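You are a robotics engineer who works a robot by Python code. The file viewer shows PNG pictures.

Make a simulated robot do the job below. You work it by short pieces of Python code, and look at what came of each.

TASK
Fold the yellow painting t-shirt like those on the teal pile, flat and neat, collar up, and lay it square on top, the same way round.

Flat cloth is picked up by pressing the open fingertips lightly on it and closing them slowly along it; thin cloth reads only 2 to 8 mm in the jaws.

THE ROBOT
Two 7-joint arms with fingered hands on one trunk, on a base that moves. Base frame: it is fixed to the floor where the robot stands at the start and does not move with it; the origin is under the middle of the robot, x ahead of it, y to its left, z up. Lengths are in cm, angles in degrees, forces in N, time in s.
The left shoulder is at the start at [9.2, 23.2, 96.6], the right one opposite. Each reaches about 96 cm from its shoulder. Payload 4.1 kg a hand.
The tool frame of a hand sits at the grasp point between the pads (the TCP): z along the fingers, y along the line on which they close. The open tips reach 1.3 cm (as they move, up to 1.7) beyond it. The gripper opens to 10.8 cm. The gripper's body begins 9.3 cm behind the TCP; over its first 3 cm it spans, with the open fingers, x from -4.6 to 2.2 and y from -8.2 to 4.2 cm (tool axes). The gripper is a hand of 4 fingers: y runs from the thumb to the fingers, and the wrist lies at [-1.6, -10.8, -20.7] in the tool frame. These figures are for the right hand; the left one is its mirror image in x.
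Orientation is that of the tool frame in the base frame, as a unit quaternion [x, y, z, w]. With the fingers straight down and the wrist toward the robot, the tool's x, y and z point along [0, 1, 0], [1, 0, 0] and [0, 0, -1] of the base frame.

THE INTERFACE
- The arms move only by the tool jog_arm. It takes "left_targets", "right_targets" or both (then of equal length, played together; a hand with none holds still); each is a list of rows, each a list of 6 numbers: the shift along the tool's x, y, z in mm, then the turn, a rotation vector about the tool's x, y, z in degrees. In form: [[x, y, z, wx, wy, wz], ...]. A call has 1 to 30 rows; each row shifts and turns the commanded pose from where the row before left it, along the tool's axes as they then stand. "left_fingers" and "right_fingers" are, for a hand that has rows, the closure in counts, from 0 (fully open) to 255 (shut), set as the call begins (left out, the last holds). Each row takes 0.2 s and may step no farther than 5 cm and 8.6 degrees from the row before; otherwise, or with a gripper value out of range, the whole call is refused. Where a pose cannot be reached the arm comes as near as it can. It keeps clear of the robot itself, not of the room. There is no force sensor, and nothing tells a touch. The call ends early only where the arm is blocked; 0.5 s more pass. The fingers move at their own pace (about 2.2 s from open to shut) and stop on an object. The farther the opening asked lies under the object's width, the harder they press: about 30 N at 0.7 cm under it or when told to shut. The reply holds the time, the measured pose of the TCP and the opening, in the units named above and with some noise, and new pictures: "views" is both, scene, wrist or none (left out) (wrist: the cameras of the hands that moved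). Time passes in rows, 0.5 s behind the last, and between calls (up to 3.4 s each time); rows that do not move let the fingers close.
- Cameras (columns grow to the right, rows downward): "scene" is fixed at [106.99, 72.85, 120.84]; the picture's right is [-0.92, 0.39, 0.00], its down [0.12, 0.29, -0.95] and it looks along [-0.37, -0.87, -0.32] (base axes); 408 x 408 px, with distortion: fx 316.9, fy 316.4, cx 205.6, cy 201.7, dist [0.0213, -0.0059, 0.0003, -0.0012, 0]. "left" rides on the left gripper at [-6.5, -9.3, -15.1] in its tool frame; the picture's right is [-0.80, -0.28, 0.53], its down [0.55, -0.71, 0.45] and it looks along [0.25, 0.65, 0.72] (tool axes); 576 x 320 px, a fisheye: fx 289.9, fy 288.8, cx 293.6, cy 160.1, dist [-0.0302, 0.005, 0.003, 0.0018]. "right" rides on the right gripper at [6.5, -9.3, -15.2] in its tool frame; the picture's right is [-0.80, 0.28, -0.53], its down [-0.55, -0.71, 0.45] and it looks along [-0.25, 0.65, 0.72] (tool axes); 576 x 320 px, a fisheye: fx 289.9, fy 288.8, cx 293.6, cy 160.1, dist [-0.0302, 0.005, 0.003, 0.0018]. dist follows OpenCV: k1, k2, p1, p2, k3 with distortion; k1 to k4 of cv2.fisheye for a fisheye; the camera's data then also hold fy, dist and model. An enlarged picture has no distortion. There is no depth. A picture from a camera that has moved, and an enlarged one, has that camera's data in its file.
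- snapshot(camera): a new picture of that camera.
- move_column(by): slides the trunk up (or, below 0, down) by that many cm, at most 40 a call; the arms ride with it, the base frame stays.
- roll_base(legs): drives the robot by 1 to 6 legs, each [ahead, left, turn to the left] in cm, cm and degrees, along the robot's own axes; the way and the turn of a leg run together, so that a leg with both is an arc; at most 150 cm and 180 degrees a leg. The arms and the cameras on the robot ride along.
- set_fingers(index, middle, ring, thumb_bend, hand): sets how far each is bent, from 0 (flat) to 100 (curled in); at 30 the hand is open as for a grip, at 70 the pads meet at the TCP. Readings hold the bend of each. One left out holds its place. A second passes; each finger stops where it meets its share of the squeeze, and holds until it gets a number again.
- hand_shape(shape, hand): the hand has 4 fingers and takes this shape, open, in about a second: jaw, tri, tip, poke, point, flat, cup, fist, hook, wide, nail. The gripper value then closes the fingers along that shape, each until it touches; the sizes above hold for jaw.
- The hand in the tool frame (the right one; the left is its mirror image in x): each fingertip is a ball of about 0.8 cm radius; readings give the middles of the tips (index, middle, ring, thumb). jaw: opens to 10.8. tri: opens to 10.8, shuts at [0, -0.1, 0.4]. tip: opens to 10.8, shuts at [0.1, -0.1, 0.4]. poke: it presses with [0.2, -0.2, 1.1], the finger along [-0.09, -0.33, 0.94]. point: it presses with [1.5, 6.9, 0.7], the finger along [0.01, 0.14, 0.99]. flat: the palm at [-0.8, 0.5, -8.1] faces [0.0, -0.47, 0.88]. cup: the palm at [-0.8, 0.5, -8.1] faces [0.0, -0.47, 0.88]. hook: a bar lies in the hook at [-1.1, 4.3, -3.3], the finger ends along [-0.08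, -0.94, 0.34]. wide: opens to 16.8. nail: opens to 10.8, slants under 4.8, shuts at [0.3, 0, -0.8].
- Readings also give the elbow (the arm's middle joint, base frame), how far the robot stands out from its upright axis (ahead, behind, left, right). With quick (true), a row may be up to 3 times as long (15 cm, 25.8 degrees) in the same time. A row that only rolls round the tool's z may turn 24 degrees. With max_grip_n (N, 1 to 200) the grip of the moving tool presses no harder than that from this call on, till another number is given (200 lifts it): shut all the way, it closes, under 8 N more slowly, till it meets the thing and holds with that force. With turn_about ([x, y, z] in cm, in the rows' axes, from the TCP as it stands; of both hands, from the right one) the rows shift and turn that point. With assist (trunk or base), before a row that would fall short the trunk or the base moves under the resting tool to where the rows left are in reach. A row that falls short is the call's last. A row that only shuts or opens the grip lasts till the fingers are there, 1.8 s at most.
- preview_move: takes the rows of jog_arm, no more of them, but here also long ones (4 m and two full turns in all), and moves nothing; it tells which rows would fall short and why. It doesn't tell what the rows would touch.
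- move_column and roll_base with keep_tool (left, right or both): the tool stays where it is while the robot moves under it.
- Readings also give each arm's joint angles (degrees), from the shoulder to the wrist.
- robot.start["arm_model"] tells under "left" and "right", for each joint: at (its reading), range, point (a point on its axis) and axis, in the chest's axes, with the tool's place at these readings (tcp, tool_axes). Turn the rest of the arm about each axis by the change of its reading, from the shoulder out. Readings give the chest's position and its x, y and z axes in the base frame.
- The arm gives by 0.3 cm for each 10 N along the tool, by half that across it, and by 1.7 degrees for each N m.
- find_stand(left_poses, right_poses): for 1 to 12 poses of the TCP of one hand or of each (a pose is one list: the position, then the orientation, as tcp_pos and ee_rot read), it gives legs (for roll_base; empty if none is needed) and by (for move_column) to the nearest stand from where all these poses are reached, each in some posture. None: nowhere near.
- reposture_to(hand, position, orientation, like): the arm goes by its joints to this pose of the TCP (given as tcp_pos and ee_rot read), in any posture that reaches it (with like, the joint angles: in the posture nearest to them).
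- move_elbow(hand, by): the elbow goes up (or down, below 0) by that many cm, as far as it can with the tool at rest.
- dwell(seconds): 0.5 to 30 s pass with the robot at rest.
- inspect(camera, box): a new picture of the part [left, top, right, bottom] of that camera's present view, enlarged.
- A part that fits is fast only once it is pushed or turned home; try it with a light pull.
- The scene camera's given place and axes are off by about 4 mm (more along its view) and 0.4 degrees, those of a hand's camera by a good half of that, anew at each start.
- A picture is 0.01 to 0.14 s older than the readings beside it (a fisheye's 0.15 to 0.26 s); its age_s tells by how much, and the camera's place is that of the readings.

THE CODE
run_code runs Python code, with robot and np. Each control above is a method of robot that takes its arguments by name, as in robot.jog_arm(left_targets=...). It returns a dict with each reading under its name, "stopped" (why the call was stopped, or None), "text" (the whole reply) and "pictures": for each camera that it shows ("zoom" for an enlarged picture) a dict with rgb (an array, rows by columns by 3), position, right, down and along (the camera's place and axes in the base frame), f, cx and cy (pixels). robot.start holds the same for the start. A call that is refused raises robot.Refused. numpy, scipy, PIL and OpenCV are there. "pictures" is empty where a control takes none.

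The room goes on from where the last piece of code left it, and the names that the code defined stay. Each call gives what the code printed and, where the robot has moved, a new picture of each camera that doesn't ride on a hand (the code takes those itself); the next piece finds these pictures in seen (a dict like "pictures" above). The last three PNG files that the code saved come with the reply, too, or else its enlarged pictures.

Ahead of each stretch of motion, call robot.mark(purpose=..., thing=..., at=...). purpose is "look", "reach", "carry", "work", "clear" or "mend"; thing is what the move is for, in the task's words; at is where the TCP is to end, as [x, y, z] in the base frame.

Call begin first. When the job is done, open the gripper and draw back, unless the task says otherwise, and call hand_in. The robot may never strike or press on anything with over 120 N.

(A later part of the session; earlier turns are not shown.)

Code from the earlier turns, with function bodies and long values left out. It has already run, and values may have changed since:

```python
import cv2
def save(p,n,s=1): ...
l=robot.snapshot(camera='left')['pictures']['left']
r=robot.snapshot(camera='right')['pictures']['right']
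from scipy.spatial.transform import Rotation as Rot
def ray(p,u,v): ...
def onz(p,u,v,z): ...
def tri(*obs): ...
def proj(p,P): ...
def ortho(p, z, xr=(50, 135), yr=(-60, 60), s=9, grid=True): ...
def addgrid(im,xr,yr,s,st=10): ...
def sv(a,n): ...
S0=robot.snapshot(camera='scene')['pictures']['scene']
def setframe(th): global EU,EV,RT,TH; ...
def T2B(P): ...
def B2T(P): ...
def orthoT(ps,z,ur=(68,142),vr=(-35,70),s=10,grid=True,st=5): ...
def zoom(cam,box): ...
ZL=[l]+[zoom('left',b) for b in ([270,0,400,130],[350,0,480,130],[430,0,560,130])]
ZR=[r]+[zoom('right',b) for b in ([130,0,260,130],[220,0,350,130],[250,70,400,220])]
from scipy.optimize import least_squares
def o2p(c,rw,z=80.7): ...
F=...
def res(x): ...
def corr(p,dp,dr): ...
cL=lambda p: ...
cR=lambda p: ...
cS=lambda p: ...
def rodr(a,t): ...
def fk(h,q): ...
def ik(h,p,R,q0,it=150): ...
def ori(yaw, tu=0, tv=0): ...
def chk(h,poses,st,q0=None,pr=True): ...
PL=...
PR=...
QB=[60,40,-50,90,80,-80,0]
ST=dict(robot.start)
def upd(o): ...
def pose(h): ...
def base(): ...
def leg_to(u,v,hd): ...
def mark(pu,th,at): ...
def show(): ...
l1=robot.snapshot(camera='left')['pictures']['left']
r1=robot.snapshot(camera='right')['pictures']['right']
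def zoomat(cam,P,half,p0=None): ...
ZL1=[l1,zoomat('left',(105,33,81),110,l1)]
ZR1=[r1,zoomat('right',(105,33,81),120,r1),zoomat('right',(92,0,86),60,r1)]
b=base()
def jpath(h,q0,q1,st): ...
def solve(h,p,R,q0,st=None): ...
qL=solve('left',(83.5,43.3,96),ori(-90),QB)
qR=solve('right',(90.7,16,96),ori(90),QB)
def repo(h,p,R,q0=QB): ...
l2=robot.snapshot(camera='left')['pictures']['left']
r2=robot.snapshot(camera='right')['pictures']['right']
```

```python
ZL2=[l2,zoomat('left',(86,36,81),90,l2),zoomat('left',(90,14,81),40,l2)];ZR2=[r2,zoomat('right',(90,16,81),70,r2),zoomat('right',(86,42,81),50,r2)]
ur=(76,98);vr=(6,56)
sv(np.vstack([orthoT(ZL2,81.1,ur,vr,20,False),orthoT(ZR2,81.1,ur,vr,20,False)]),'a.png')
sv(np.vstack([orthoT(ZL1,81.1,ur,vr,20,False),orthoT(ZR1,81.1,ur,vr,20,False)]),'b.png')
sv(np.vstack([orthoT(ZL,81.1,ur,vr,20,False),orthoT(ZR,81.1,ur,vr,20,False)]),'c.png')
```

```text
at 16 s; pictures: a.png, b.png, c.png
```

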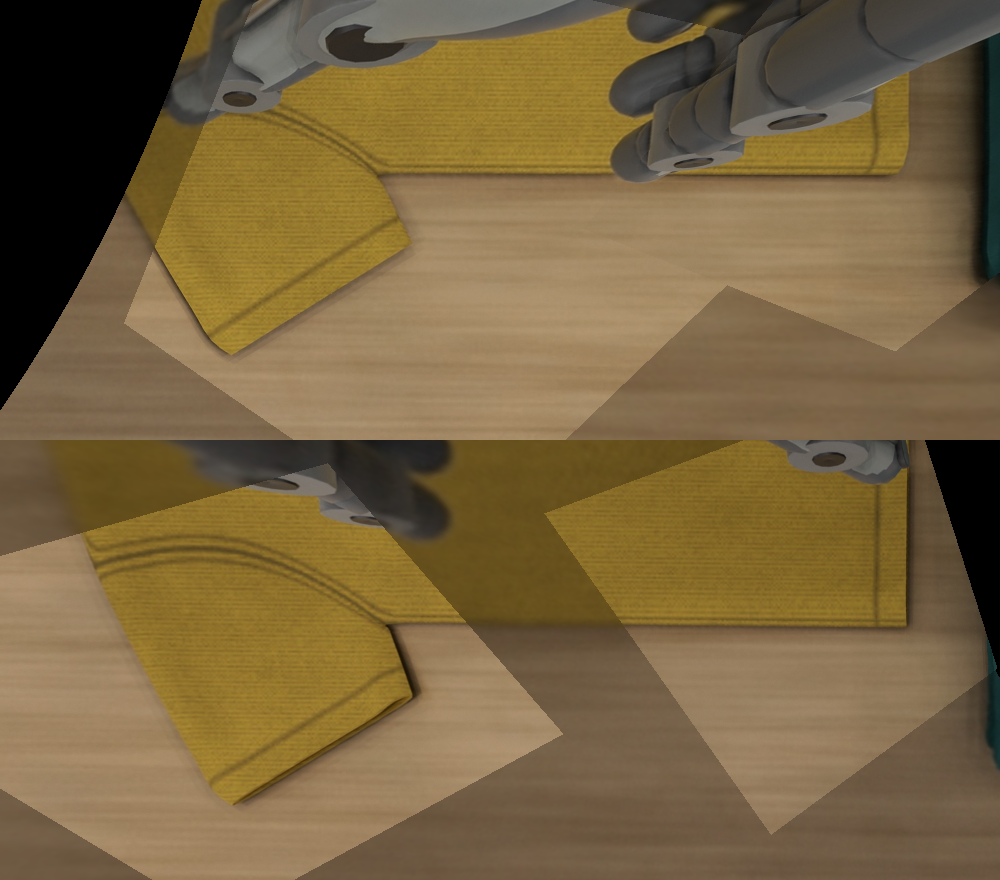

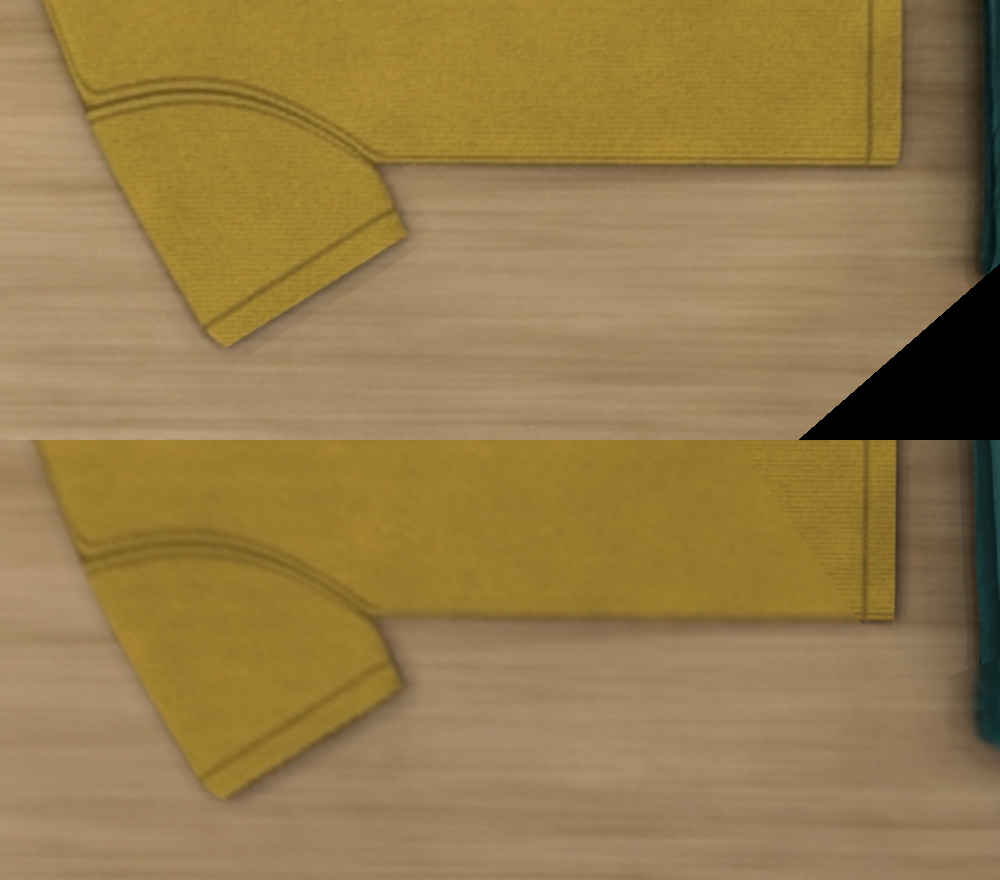

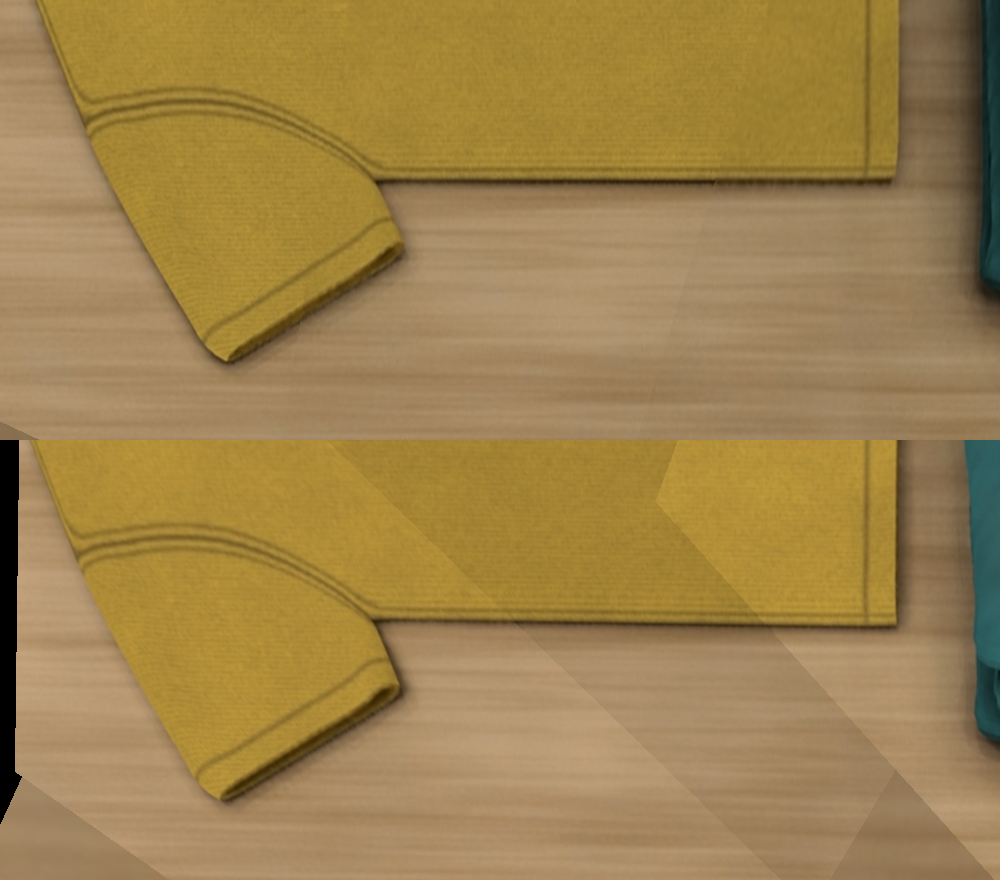

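```python
def o2(c,rw): return T2B([98-rw/20,56-c/20,81.1])
def o1(c,rw,z): return o2p(c,rw,z)
OB=[]
def add(cam,p,d,fn):
    OB.append((cam,p,{k:fn(*v) for k,v in d.items()}))
add(0,l2,dict(hs=(873,171),na=(380,174),sa=(232,355),sb=(410,241)),o2)
add(1,r2,dict(hs=(876,184),na=(388,184),sa=(234,364),sb=(411,255),ns=(97,131)),o2)
add(0,l1,dict(hs=(869,162),na=(376,162),sa=(227,348),sb=(406,235),ns=(88,110)),o2)
add(1,r1,dict(hs=(864,178),na=(374,175),sa=(224,359),sb=(404,246),ns=(84,122)),o2)
add(0,l,dict(hs=(866,177),na=(377,179),sa=(227,361),sb=(402,244),ns=(86,123)),o2)
add(1,r,dict(hs=(865,182),na=(373,178),sa=(222,359),sb=(398,247),ns=(79,117)),o2)
for i,d in ((2,dict(fh=(593,193),fa=(332,191),fb=(347,151),fsa=(257,94),nn=(143,410),fn=(143,301))),(3,dict(fh=(592,201),fa=(329,197),fb=(345,157),fsa=(255,100),nn=(142,413),fn=(142,306)))):
    OB[i][2].update({k:o1(*v,81.1) for k,v in d.items()})
for i,c in((4,'L'),(5,'R')):
    OB[i][2].update({k:o1(*v,80.7) for k,v in F[c].items() if k in('fh','fa','fb','fsa','nn','fn')})
add(2,S0,{k:v for k,v in F['S'].items() if k!='nh'},lambda c,rw:o1(c,rw,80.7));OB[-1][2]['hs']=o1(563,533,80.7)
nm=sorted({k for o in OB for k in o[2]})
def cm(p): return np.array([p['right'],p['down'],p['along']]).T
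def res2(x):
    out=[];z=x[18];n=len(nm);pts={k:np.r_[x[19+2*i:21+2*i],z] for i,k in enumerate(nm)};off=19+2*n
    for j in range(3):
        s=.4 if j==2 else .22;out+=list(x[6*j:6*j+6]/s*1.2)
    for i,(cam,p,d) in enumerate(OB):
        C=cm(p);e=x[off+6*i:off+6*i+6];out+=list(e[:3]/.04)+list(e[3:]/.08)
        dp=C@x[6*cam:6*cam+3]+e[:3];dr=C@x[6*cam+3:6*cam+6]+e[3:]
        for k,P in d.items():
            v=P-p['position'];v=Rot.from_rotvec(np.radians(dr)).apply(v/np.linalg.norm(v))
            out+=list(np.cross(pts[k]-p['position']-dp,v)/.1)
    return np.array(out)
x0=np.r_[np.zeros(18),81.1,np.concatenate([next(o[2][k] for o in OB if k in o[2])[:2] for k in nm]),np.zeros(6*len(OB))]
so=least_squares(res2,x0);x=so.x;cov=np.linalg.inv(so.jac.T@so.jac)
print(x[:18].reshape(3,6).round(2),x[18],cov[18,18]**.5,so.cost)
for i,n in enumerate(nm):print(n,B2T(np.r_[x[19+2*i:21+2*i],x[18]]).round(1))
MNT={c:x[6*j:6*j+6].copy() for j,c in enumerate(('left','right','scene'))}
def fix(cam,p): C=cm(p);return corr(p,C@MNT[cam][:3],C@MNT[cam][3:])
```

```text
[[ 0.2   0.04 -0.08 -0.09  0.16  0.25]
 [ 0.16  0.11  0.24 -0.23  0.03 -0.12]
 [-0.1  -0.56 -0.41 -0.04 -0.19  0.19]] 80.65205441814166 0.1535197854211473 43.274970091466194
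fa [122.4  36.6  80.7]
fb [126.4  35.1  80.7]
fh [121.9  10.4  80.7]
fn [111.4  55.5  80.7]
fsa [132.1  44.   80.7]
hs [89.2 12.3 80.7]
na [89.3 37.  80.7]
nn [100.6  55.6  80.7]
ns [91.9 51.5 80.7]
sa [80.1 44.5 80.7]
sb [85.7 35.6 80.7]
at 16 s; pictures: none, as the robot has not moved
```

```python
from scipy.spatial.transform import Slerp
CMD={'left':(np.array([86,43.3,94.]),ori(-90)),'right':(np.array([91,16,94.]),ori(90))}
def rows_from(c,path):
    p,R=c;out=[]
    for q,Q in path:
        d=R.T@(np.array(q,float)-p)*10;w=np.degrees(Rot.from_matrix(R.T@Q).as_rotvec())
        out.append([round(float(a),3) for a in np.r_[d,w]]);p,R=np.array(q,float),Q
    return out
def seg(c,p,R=None,n=None,step=2.5,ease=True):
    p0,Ra=c;p=np.array(p,float);R=Ra if R is None else R
    ang=np.degrees(Rot.from_matrix(Ra.T@R).magnitude())
    n=n or max(1,int(np.ceil(max(np.linalg.norm(p-p0)/step,ang/5.5))))
    s=np.arange(1,n+1)/n
    if ease and n>2: s=.5*s+.5*(1-np.cos(np.pi*s))/2
    sl=Slerp([0,1],Rot.from_matrix([Ra,R]))
    return [(p0+(p-p0)*t,sl(min(t,1)).as_matrix()) for t in s]
def run(L=None,R=None,lf=None,rf=None,views='none',prev=False,**kw):
    P={'left':L,'right':R};P={h:list(p) for h,p in P.items() if p};n=max(len(p) for p in P.values())
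    for h in P:P[h]+=[P[h][-1]]*(n-len(P[h]))
    for i in range(0,n,30):
        a={h+'_targets':rows_from(CMD[h] if i==0 else P[h][i-1],P[h][i:i+30]) for h in P}
        if prev: 
            print(robot.preview_move(**a)['text']);return
        if i==0:
            if lf is not None:a['left_fingers']=int(lf)
            if rf is not None:a['right_fingers']=int(rf)
        o=upd(robot.jog_arm(views=views,**a,**kw))
        for h in P:CMD[h]=P[h][min(i+29,n-1)]
        if o.get('stopped'):print(o['text']);break
    for h in P:
        p,Rm=pose(h);print(h,'at',p.round(2),'off',(p-CMD[h][0]).round(2),'ang %.1f'%np.degrees(Rot.from_matrix(Rm.T@CMD[h][1]).magnitude()),'gap',ST[h+'_finger_gap'],'bend',ST[h+'_bend'],'q',np.round(ST[h+'_joint angles']))
    return o
def ori2(yaw,t):
    # tilt t about the pinch axis, >0: fingertips swing toward +u side
    R=ori(yaw);a=R[:,1]*(-np.sign(R[1,1]));return Rot.from_rotvec(a*np.radians(t)).as_matrix()@R
print(ori2(-90,30)[:,2],ori2(90,30)[:,2])
b=base()
for dz in (0,6):
  for y in(-60,-70,-80):
    chk('left',[((82.9,43.2,82),ori(y)),((87,43.2,88),ori(y-5)),((96.6,43.2,94),ori2(-90,-15))],b+[0,0,0,dz],ST['left_joint angles'])
run(seg(CMD['left'],(82.9,43.2,83),ori(-70)),seg(CMD['right'],(90.65,14.6,83)),prev=True)
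```

```text
[ 5.00000000e-01  1.11022302e-16 -8.66025404e-01] [ 5.00000000e-01 -1.11022302e-16 -8.66025404e-01]
l [83. 43. 82.] [ 33.  62. -60. 143.  42. -58.  25.] err 0.0 0.0 margin 1 elbow [ 65.  85. 101.]
l [87. 43. 88.] [ 45.  65. -58. 140.  60. -56.  19.] err 0.0 0.0 margin 4 elbow [ 69.  85. 107.]
l [97. 43. 94.] [ 63.  54. -51. 103. 113. -75. -29.] err 0.0 0.0 margin 40 elbow [ 78.  77. 111.]
l [83. 43. 82.] [ 34.  62. -58. 141.  53. -56.  11.] err 0.0 0.0 margin 3 elbow [ 66.  85. 102.]
l [87. 43. 88.] [ 46.  64. -55. 137.  71. -56.   4.] err 0.0 0.0 margin 7 elbow [ 70.  84. 107.]
l [97. 43. 94.] [ 62.  53. -51. 103. 113. -76. -28.] err 0.0 0.0 margin 39 elbow [ 78.  77. 111.]
l [83. 43. 82.] [ 36.  62. -57. 139.  64. -56.  -3.] err 0.0 0.0 margin 5 elbow [ 67.  84. 103.]
l [87. 43. 88.] [ 47.  64. -54. 134.  82. -58. -11.] err 0.0 0.0 margin 10 elbow [ 70.  84. 108.]
l [97. 43. 94.] [ 62.  53. -51. 103. 113. -76. -28.] err 0.0 0.0 margin 39 elbow [ 78.  77. 111.]
l [83. 43. 82.] [ 26.  57. -61. 136.  36. -55.  20.] err 0.0 0.0 margin 8 elbow [ 63.  83. 103.]
l [87. 43. 88.] [ 38.  61. -60. 136.  53. -54.  15.] err 0.0 0.0 margin 8 elbow [ 68.  84. 109.]
l [97. 43. 94.] [ 58.  51. -54. 101. 109. -73. -32.] err 0.0 0.0 margin 42 elbow [ 78.  77. 114.]
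l [83. 43. 82.] [ 28.  58. -60. 135.  47. -53.   7.] err 0.0 0.0 margin 9 elbow [ 64.  84. 104.]
l [87. 43. 88.] [ 40.  61. -58. 134.  64. -54.   0.] err 0.0 0.0 margin 10 elbow [ 68.  84. 110.]
l [97. 43. 94.] [ 58.  51. -53. 101. 108. -73. -32.] err 0.0 0.0 margin 42 elbow [ 78.  77. 114.]
l [83. 43. 82.] [ 31.  58. -59. 133.  58. -53.  -7.] err 0.0 0.0 margin 11 elbow [ 65.  83. 105.]
l [87. 43. 88.] [ 42.  60. -57. 131.  75. -55. -14.] err 0.0 0.0 margin 13 elbow [ 69.  83. 110.]
l [97. 43. 94.] [ 58.  51. -53. 101. 108. -73. -32.] err 0.0 0.0 margin 42 elbow [ 78.  77. 114.]
every row is in reach
left fingertips at the last pose, as now bent (base frame): [[91.3, 10.9, 82.6], [93.2, 10.9, 82.6], [95.0, 11.0, 83.0], [92.3, 23.2, 82.8]]
right fingertips at the last pose, as now bent (base frame): [[91.9, -6.4, 82.6], [93.7, -6.9, 82.6], [95.4, -7.4, 83.0], [89.8, -18.6, 82.8]]
at 16 s; pictures: scene
```

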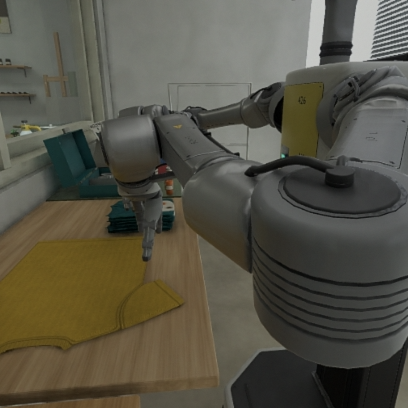

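```python
mark('reach','yellow t-shirt, near sleeve and hem corner',(83.0,43.2,82.2))
o=run(seg(CMD['left'],(83.0,43.2,83.2),ori(-70),n=9),seg(CMD['right'],(90.65,14.6,83.2),n=9),lf=163,rf=163,views='wrist')
def tips(h):
    p,R=pose(h);return (p+np.array(ST[h+'_fingertips'])@R.T).round(2)
print(ST['left_fingertips'],ST['right_fingertips']);print(tips('left'));print(tips('right'))
def hv(half=60,s=1.4,names=('l.png','r.png')):
    ims=[]
    for h in('left','right'):
        p0=robot.snapshot(camera=h)['pictures'][h];ims.append(zoomat(h,pose(h)[0],half,p0)['rgb'])
    sv(np.hstack(ims),'h.png')
hv(70)
save(zoom('scene',[110,230,200,320]),'s.png',2)
```

```text
left at [82.95 43.2  83.17] off [-0.05  0.   -0.03] ang 0.1 gap 3.96 bend [56.0, 56.0, 55.0, 55.0] q [ 30.  61. -55. 142.  52. -58.  10.]
right at [90.8  14.59 83.28] off [ 0.15 -0.01  0.08] ang 0.3 gap 3.96 bend [56.0, 56.0, 55.0, 55.0] q [ 43.  61. -55. 124.  85. -57. -27.]
[[-0.8, 2.68, 0.29], [0.95, 2.69, 0.34], [2.65, 2.78, 0.03], [0.19, -2.8, 0.28]] [[0.83, 2.7, 0.37], [-1.0, 2.76, 0.3], [-2.75, 2.82, -0.03], [-0.12, -2.79, 0.32]]
[[83.12 40.41 82.89]
 [84.77 41.   82.84]
 [86.39 41.49 83.15]
 [82.18 45.9  82.88]]
[[89.99 17.29 82.91]
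 [91.82 17.34 82.99]
 [93.57 17.39 83.32]
 [90.91 11.8  82.95]]
at 18 s; pictures: scene, h.png, s.png
```

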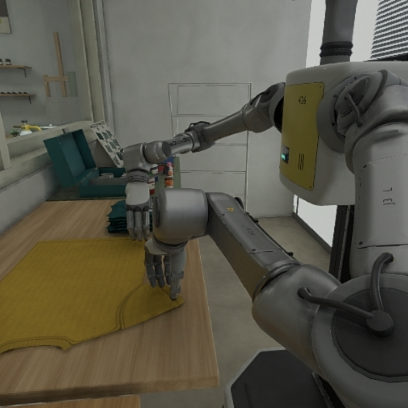

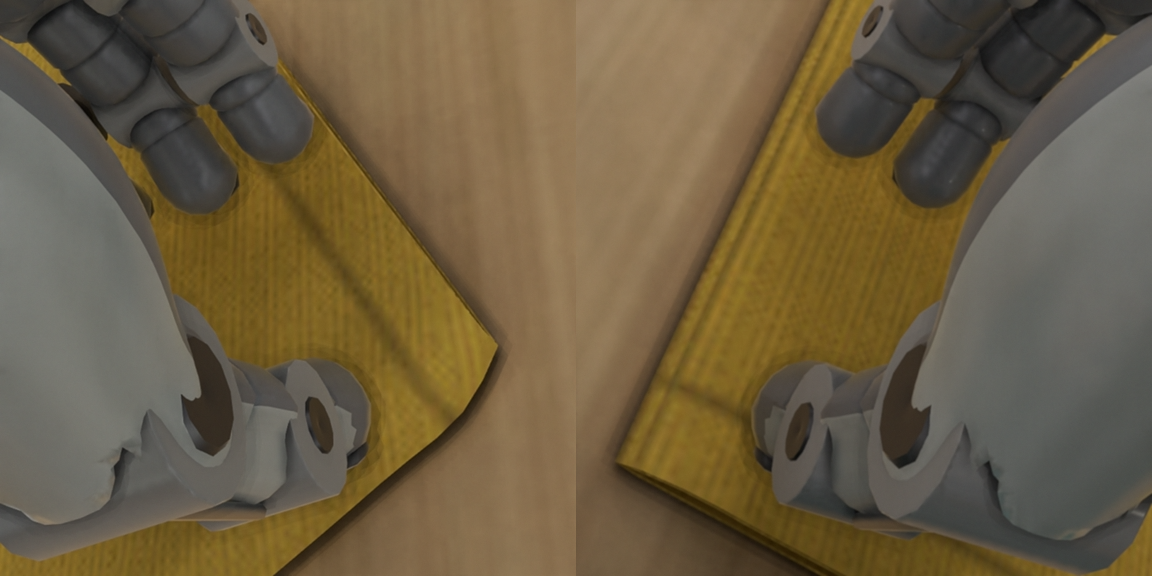

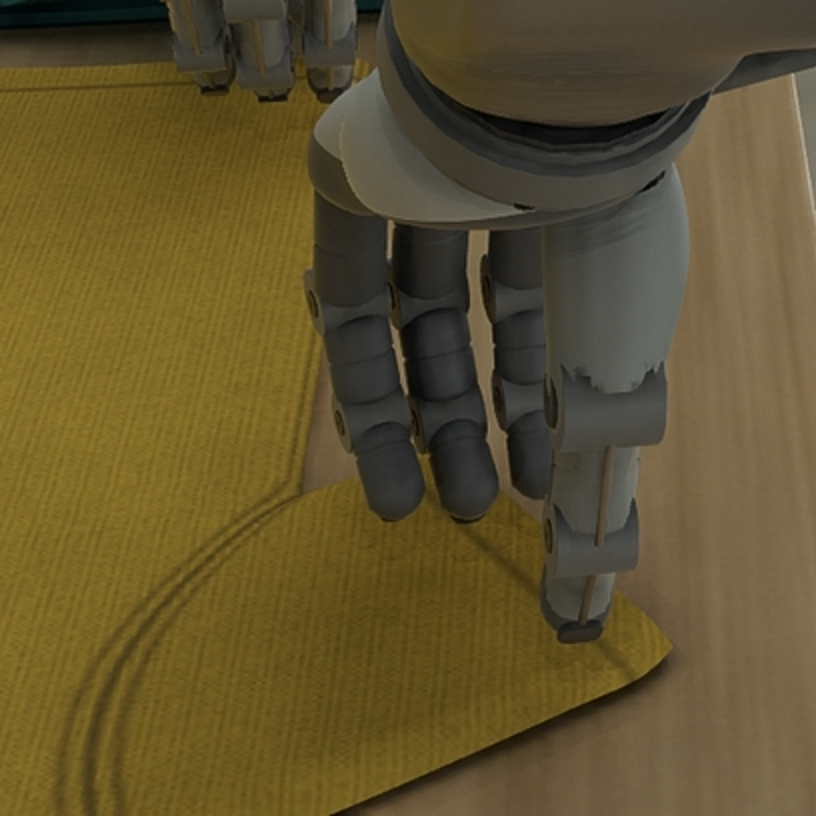

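```python
o=run(seg(CMD['left'],(83.1,43.2,81.5),n=4),seg(CMD['right'],(90.5,14.6,81.45),n=4))
print(ST['left_fingertips'],ST['right_fingertips']);print(tips('left'));print(tips('right'))
hv(70)
save(zoom('scene',[130,260,190,320]),'s.png',2)
```

```text
left at [83.05 43.18 81.47] off [-0.05 -0.02 -0.03] ang 0.2 gap 3.97 bend [56.0, 56.0, 55.0, 55.0] q [ 29.  60. -56. 140.  50. -57.   8.]
right at [90.52 14.56 81.41] off [ 0.02 -0.04 -0.04] ang 0.4 gap 3.99 bend [56.0, 56.0, 55.0, 55.0] q [ 42.  60. -56. 123.  83. -56. -28.]
[[-0.8, 2.68, 0.29], [0.95, 2.69, 0.34], [2.65, 2.78, 0.03], [0.19, -2.8, 0.28]] [[0.83, 2.7, 0.37], [-1.0, 2.76, 0.3], [-2.75, 2.82, -0.03], [-0.12, -2.79, 0.32]]
[[83.22 40.39 81.18]
 [84.87 40.98 81.14]
 [86.5  41.47 81.45]
 [82.28 45.88 81.18]]
[[89.7  17.26 81.05]
 [91.53 17.32 81.13]
 [93.27 17.37 81.46]
 [90.63 11.77 81.08]]
at 20 s; pictures: scene, h.png, s.png
```

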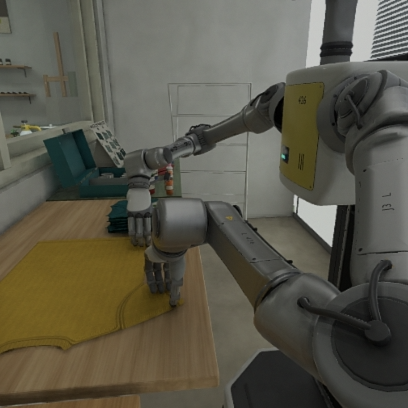

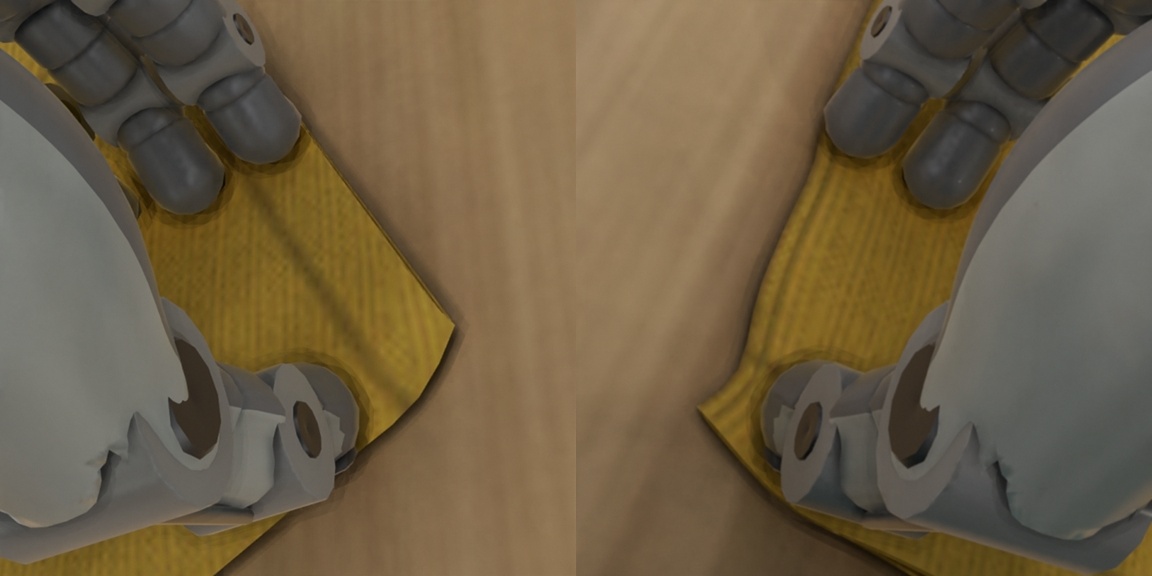

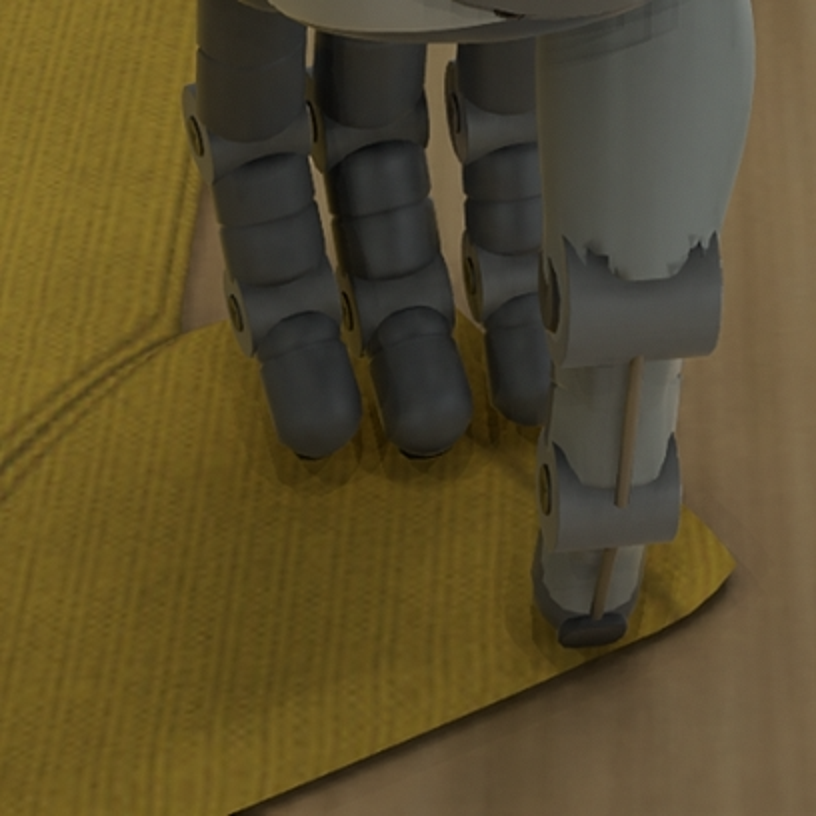

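```python
o=run(seg(CMD['left'],(83.1,43.2,81.22),n=1),seg(CMD['right'],(90.5,14.6,81.22),n=1))
print(ST['left_fingertips'],ST['right_fingertips'])
mark('work','yellow t-shirt, pinch the near side',(83.1,43.2,81.2))
L=seg(CMD['left'],(83.1,43.2,81.2),n=8);R=seg(CMD['right'],(90.5,15.5,81.2),n=4,ease=False)
o=run(L,R,lf=255,rf=255)
print(ST['left_fingertips'],ST['right_fingertips']);print(tips('left'));print(tips('right'))
hv(70)
save(zoom('scene',[120,240,200,320]),'s.png',2)
```

```text
left at [83.12 43.21 81.44] off [0.02 0.01 0.22] ang 0.3 gap 3.96 bend [56.0, 56.0, 55.0, 55.0] q [ 29.  60. -56. 139.  50. -56.   8.]
right at [90.49 14.57 81.42] off [-0.01 -0.03  0.2 ] ang 0.2 gap 3.66 bend [56.0, 56.0, 55.0, 57.0] q [ 42.  60. -56. 123.  83. -56. -28.]
[[-0.8, 2.68, 0.29], [0.95, 2.69, 0.34], [2.65, 2.78, 0.03], [0.19, -2.8, 0.28]] [[0.83, 2.7, 0.37], [-0.84, 2.66, 0.3], [-2.75, 2.82, -0.03], [-0.22, -2.72, 0.32]]
left at [83.24 42.96 81.42] off [ 0.14 -0.24  0.22] ang 0.4 gap 0.0 bend [68.0, 70.0, 71.0, 70.0] q [ 29.  60. -56. 140.  50. -56.   8.]
right at [90.46 15.47 81.45] off [-0.04 -0.03  0.25] ang 0.4 gap 0.7 bend [70.0, 71.0, 72.0, 59.0] q [ 42.  58. -56. 123.  82. -56. -27.]
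[[-0.86, 0.65, 0.46], [0.87, 0.59, 0.65], [2.69, 0.12, 0.08], [-0.04, -1.09, 0.51]] [[0.89, 0.13, 0.41], [-1.03, 0.36, 0.31], [-2.69, 0.05, 0.07], [-0.12, -2.29, 0.28]]
[[82.65 42.06 80.96]
 [84.26 42.7  80.78]
 [85.81 43.77 81.35]
 [82.83 43.97 80.9 ]]
[[89.57 15.61 81.04]
 [91.49 15.83 81.15]
 [93.15 15.52 81.4 ]
 [90.58 13.18 81.16]]
at 24 s; pictures: scene, h.png, s.png
```

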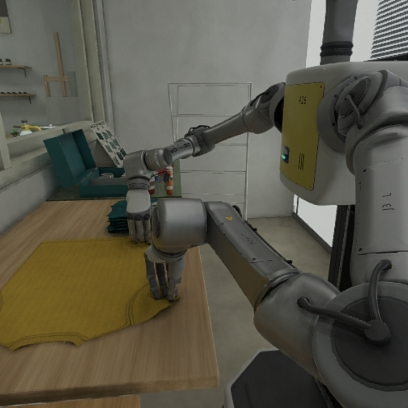

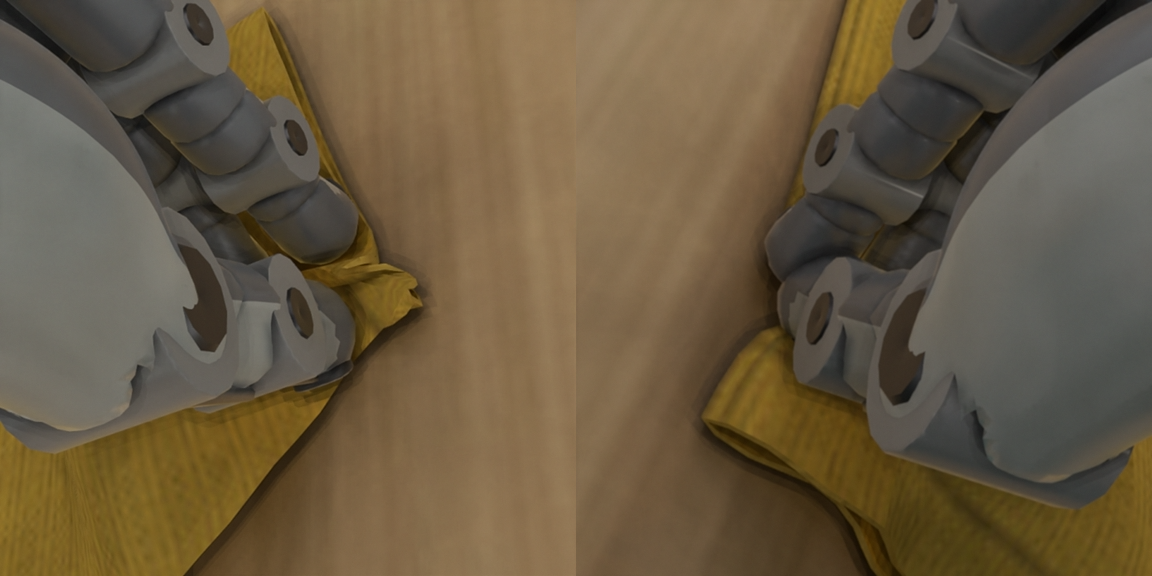

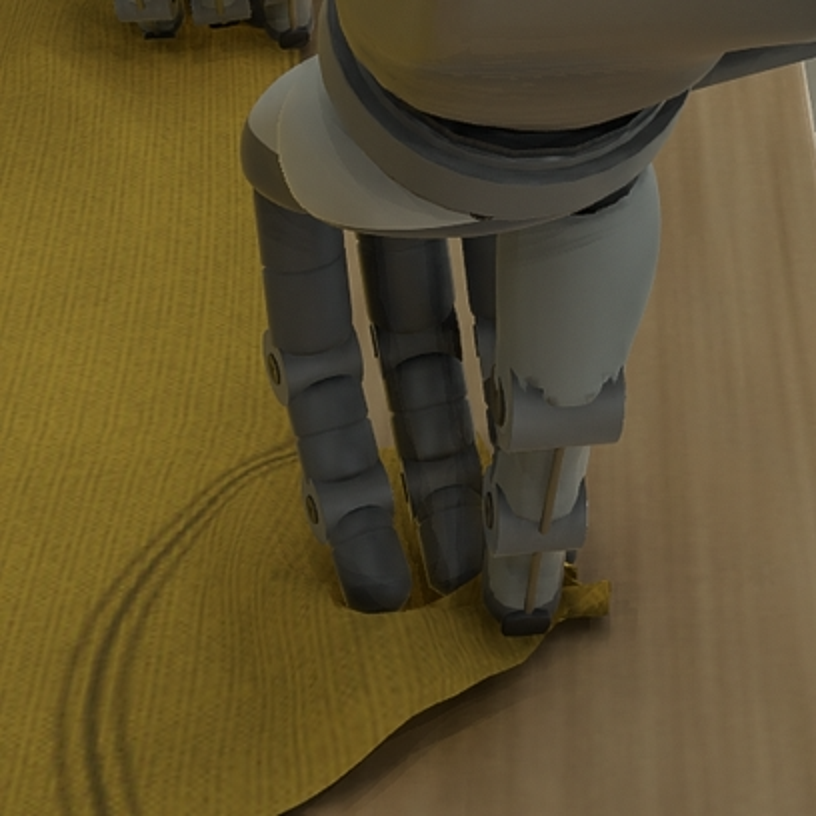

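```python
save(zoom('scene',[0,190,200,390]),'s.png',2.4)
l3=robot.snapshot(camera='left')['pictures']['left'];r3=robot.snapshot(camera='right')['pictures']['right']
sv(np.vstack([cv2.resize(l3['rgb'],None,fx=2,fy=2,interpolation=cv2.INTER_CUBIC),cv2.resize(r3['rgb'],None,fx=2,fy=2,interpolation=cv2.INTER_CUBIC)]),'lr.png')
sv(np.hstack([zoomat('left',(90.5,14,81.5),28,l3)['rgb'],cv2.resize(zoom('scene',[110,215,160,265])['rgb'],(576,576),interpolation=cv2.INTER_CUBIC)]),'h.png')
```

```text
at 24 s; pictures: s.png, lr.png, h.png
```

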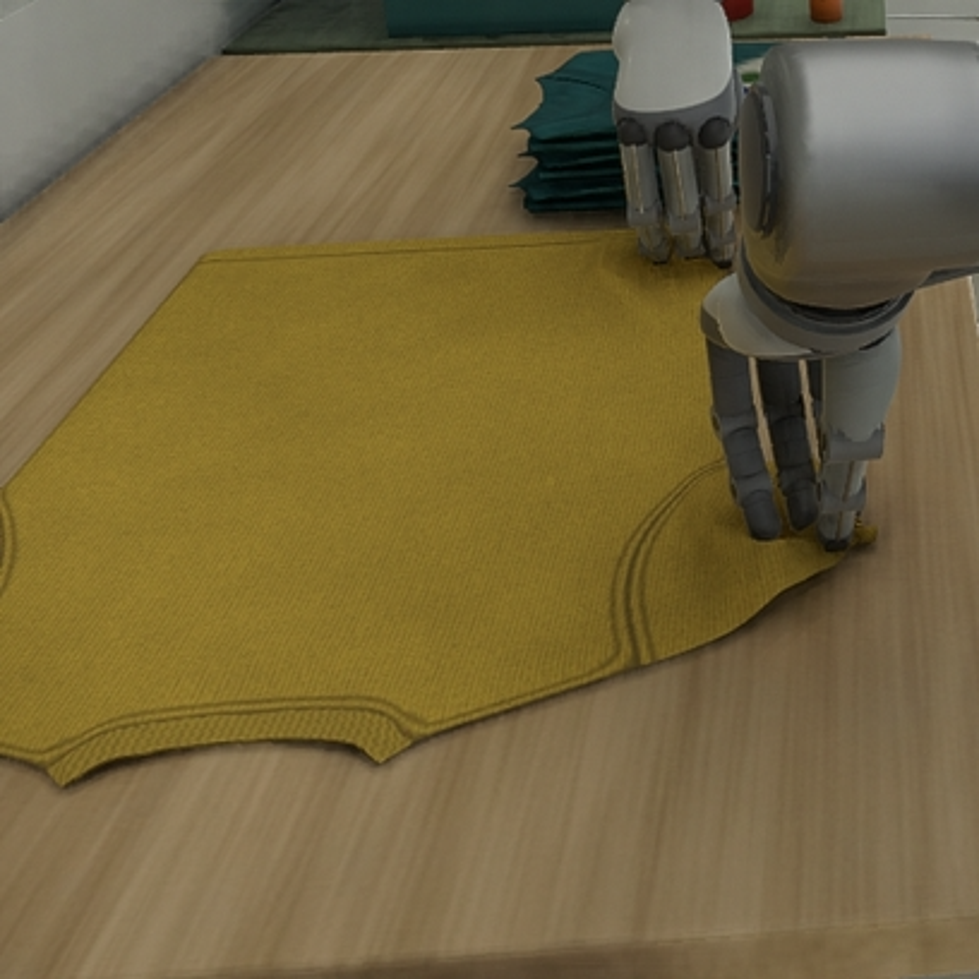

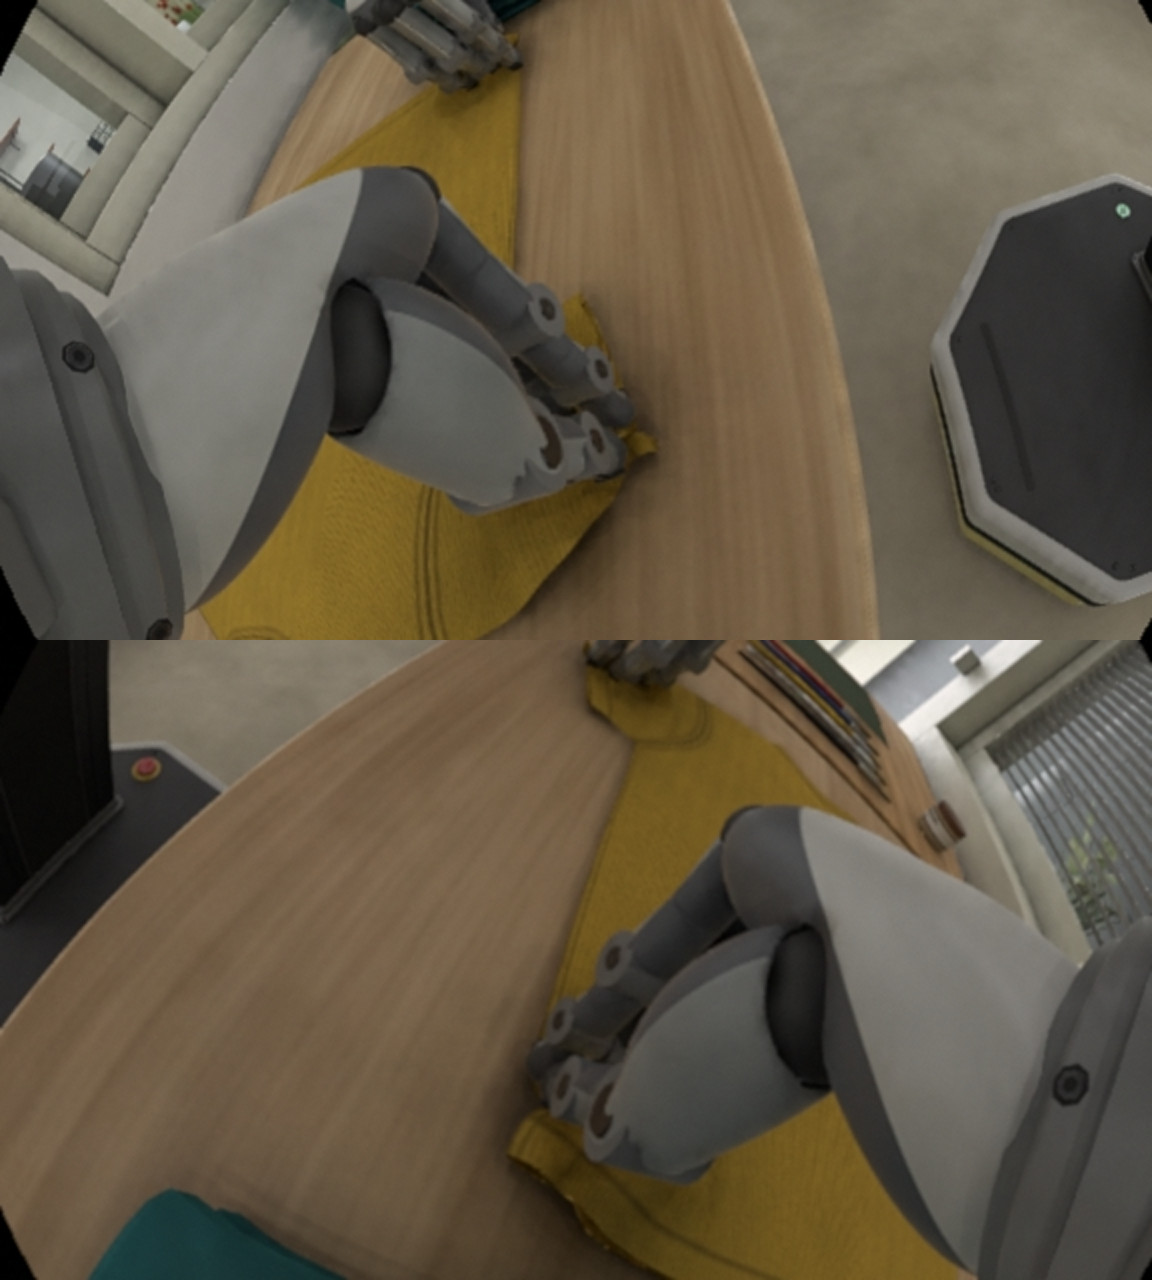

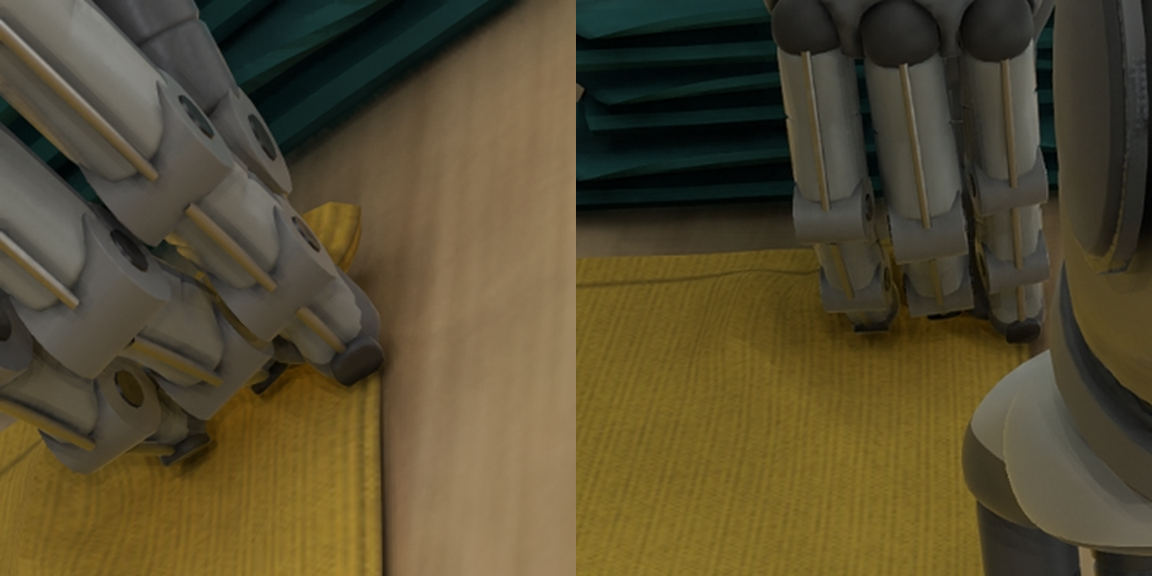

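```python
mark('work','yellow t-shirt, fold the near side in',(85,43.2,85.5))
L=seg(CMD['left'],(83.2,43.2,81.6),n=2);L+=seg(L[-1],(85.0,43.2,85.5),ori(-73),n=5)
R=seg(CMD['right'],(90.5,15.5,81.6),n=2);R+=seg(R[-1],(91.2,15.5,83.8),n=5)
o=run(L,R)
print(ST['left_fingertips'],ST['right_fingertips'])
hv(70)
def scz(): return [fix('scene',p) for p in [robot.snapshot(camera='scene')['pictures']['scene']]+[zoom('scene',b) for b in ([0,280,110,390],[90,270,200,380],[0,200,110,310],[90,185,200,295])]]
sv(orthoT(scz(),80.65,(72,137),(0,65),14),'a.png')
save(zoom('scene',[0,190,200,390]),'s.png',2.4)
```

```text
left at [84.97 43.07 85.5 ] off [-0.03 -0.13  0.  ] ang 0.3 gap 0.0 bend [69.0, 70.0, 71.0, 70.0] q [ 36.  62. -54. 140.  60. -58.   6.]
right at [91.17 15.43 83.74] off [-0.03 -0.07 -0.06] ang 0.2 gap 0.0 bend [70.0, 74.0, 71.0, 69.0] q [ 44.  59. -55. 124.  85. -58. -26.]
[[-1.0, 0.46, 0.5], [0.77, 0.45, 0.48], [2.71, -0.01, 0.11], [-0.07, -0.78, 0.39]] [[0.91, 0.35, 0.31], [-0.96, -0.54, 0.03], [-2.72, 0.4, 0.04], [0.17, -0.2, 0.01]]
at 29 s; pictures: scene, h.png, a.png, s.png
```

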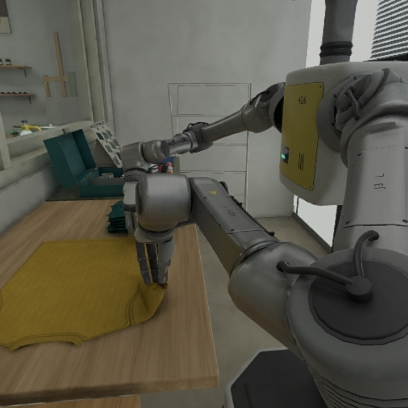

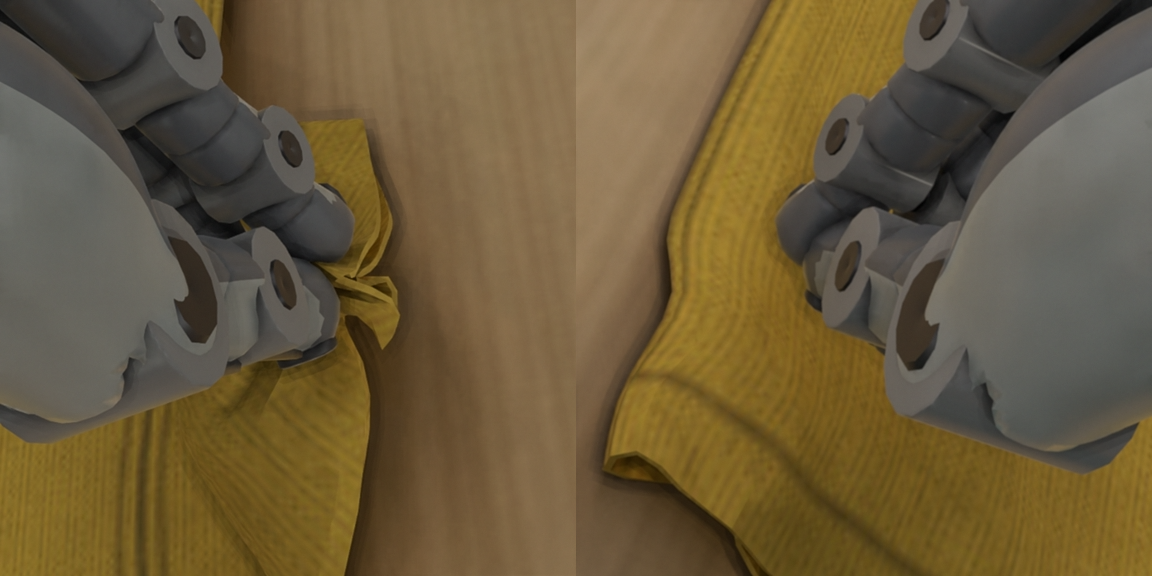

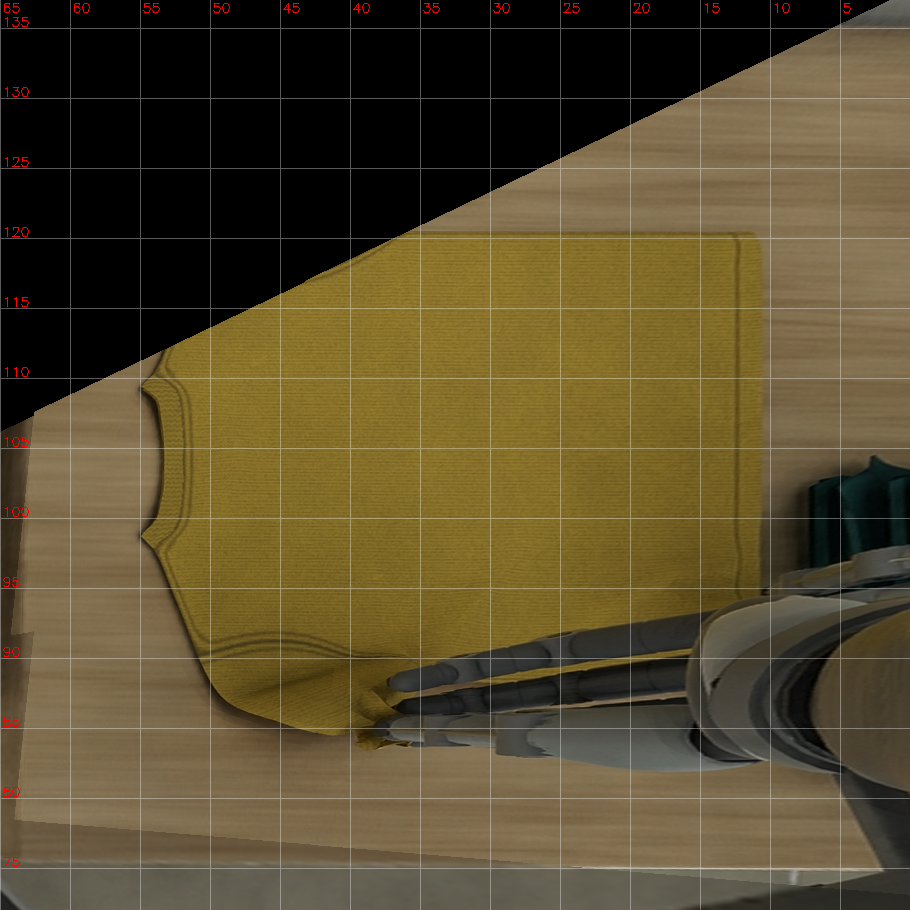

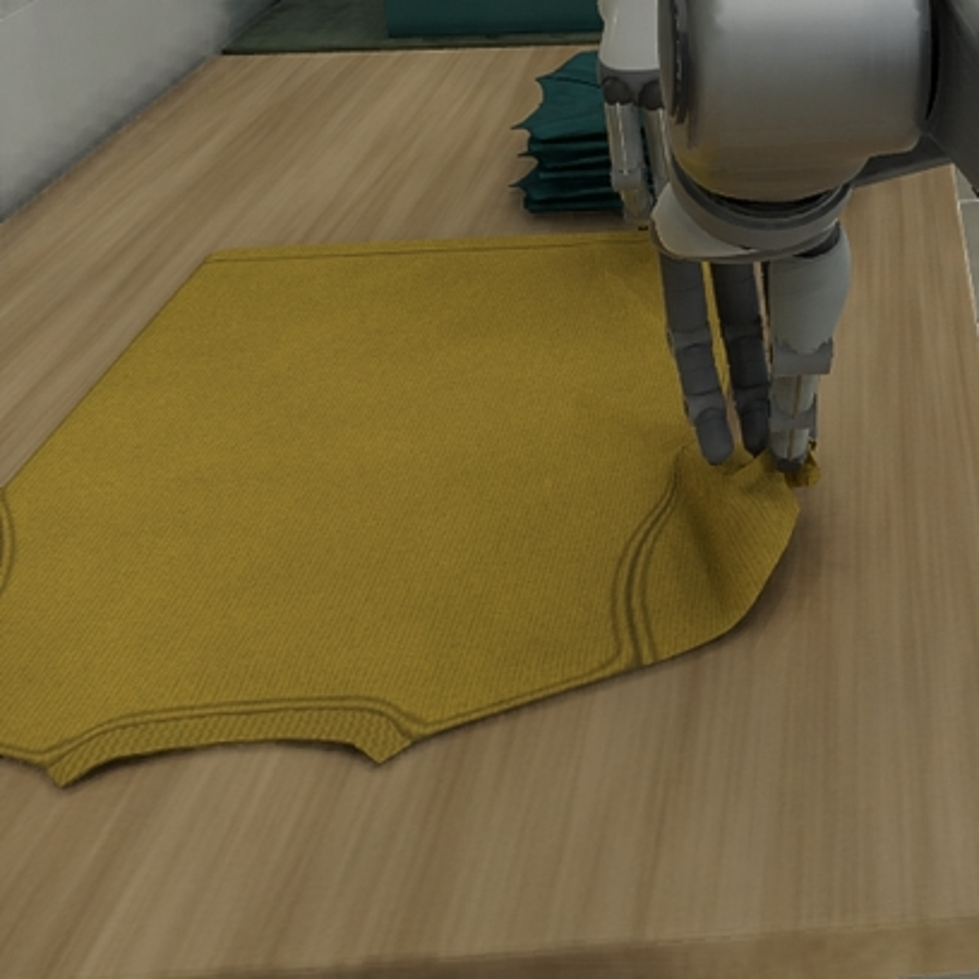

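```python
def wz(h,P,half):
    p0=robot.snapshot(camera=h)['pictures'][h];return [fix(h,p0),fix(h,zoomat(h,P,half,p0))]
a=orthoT(wz('right',(90,14,81),80),80.65,(82,100),(6,30),28);b_=orthoT(wz('left',(90,16,81),40),80.65,(82,100),(6,30),28)
sv(np.hstack([a,b_]),'a.png')
```

```text
at 33 s; pictures: a.png
```

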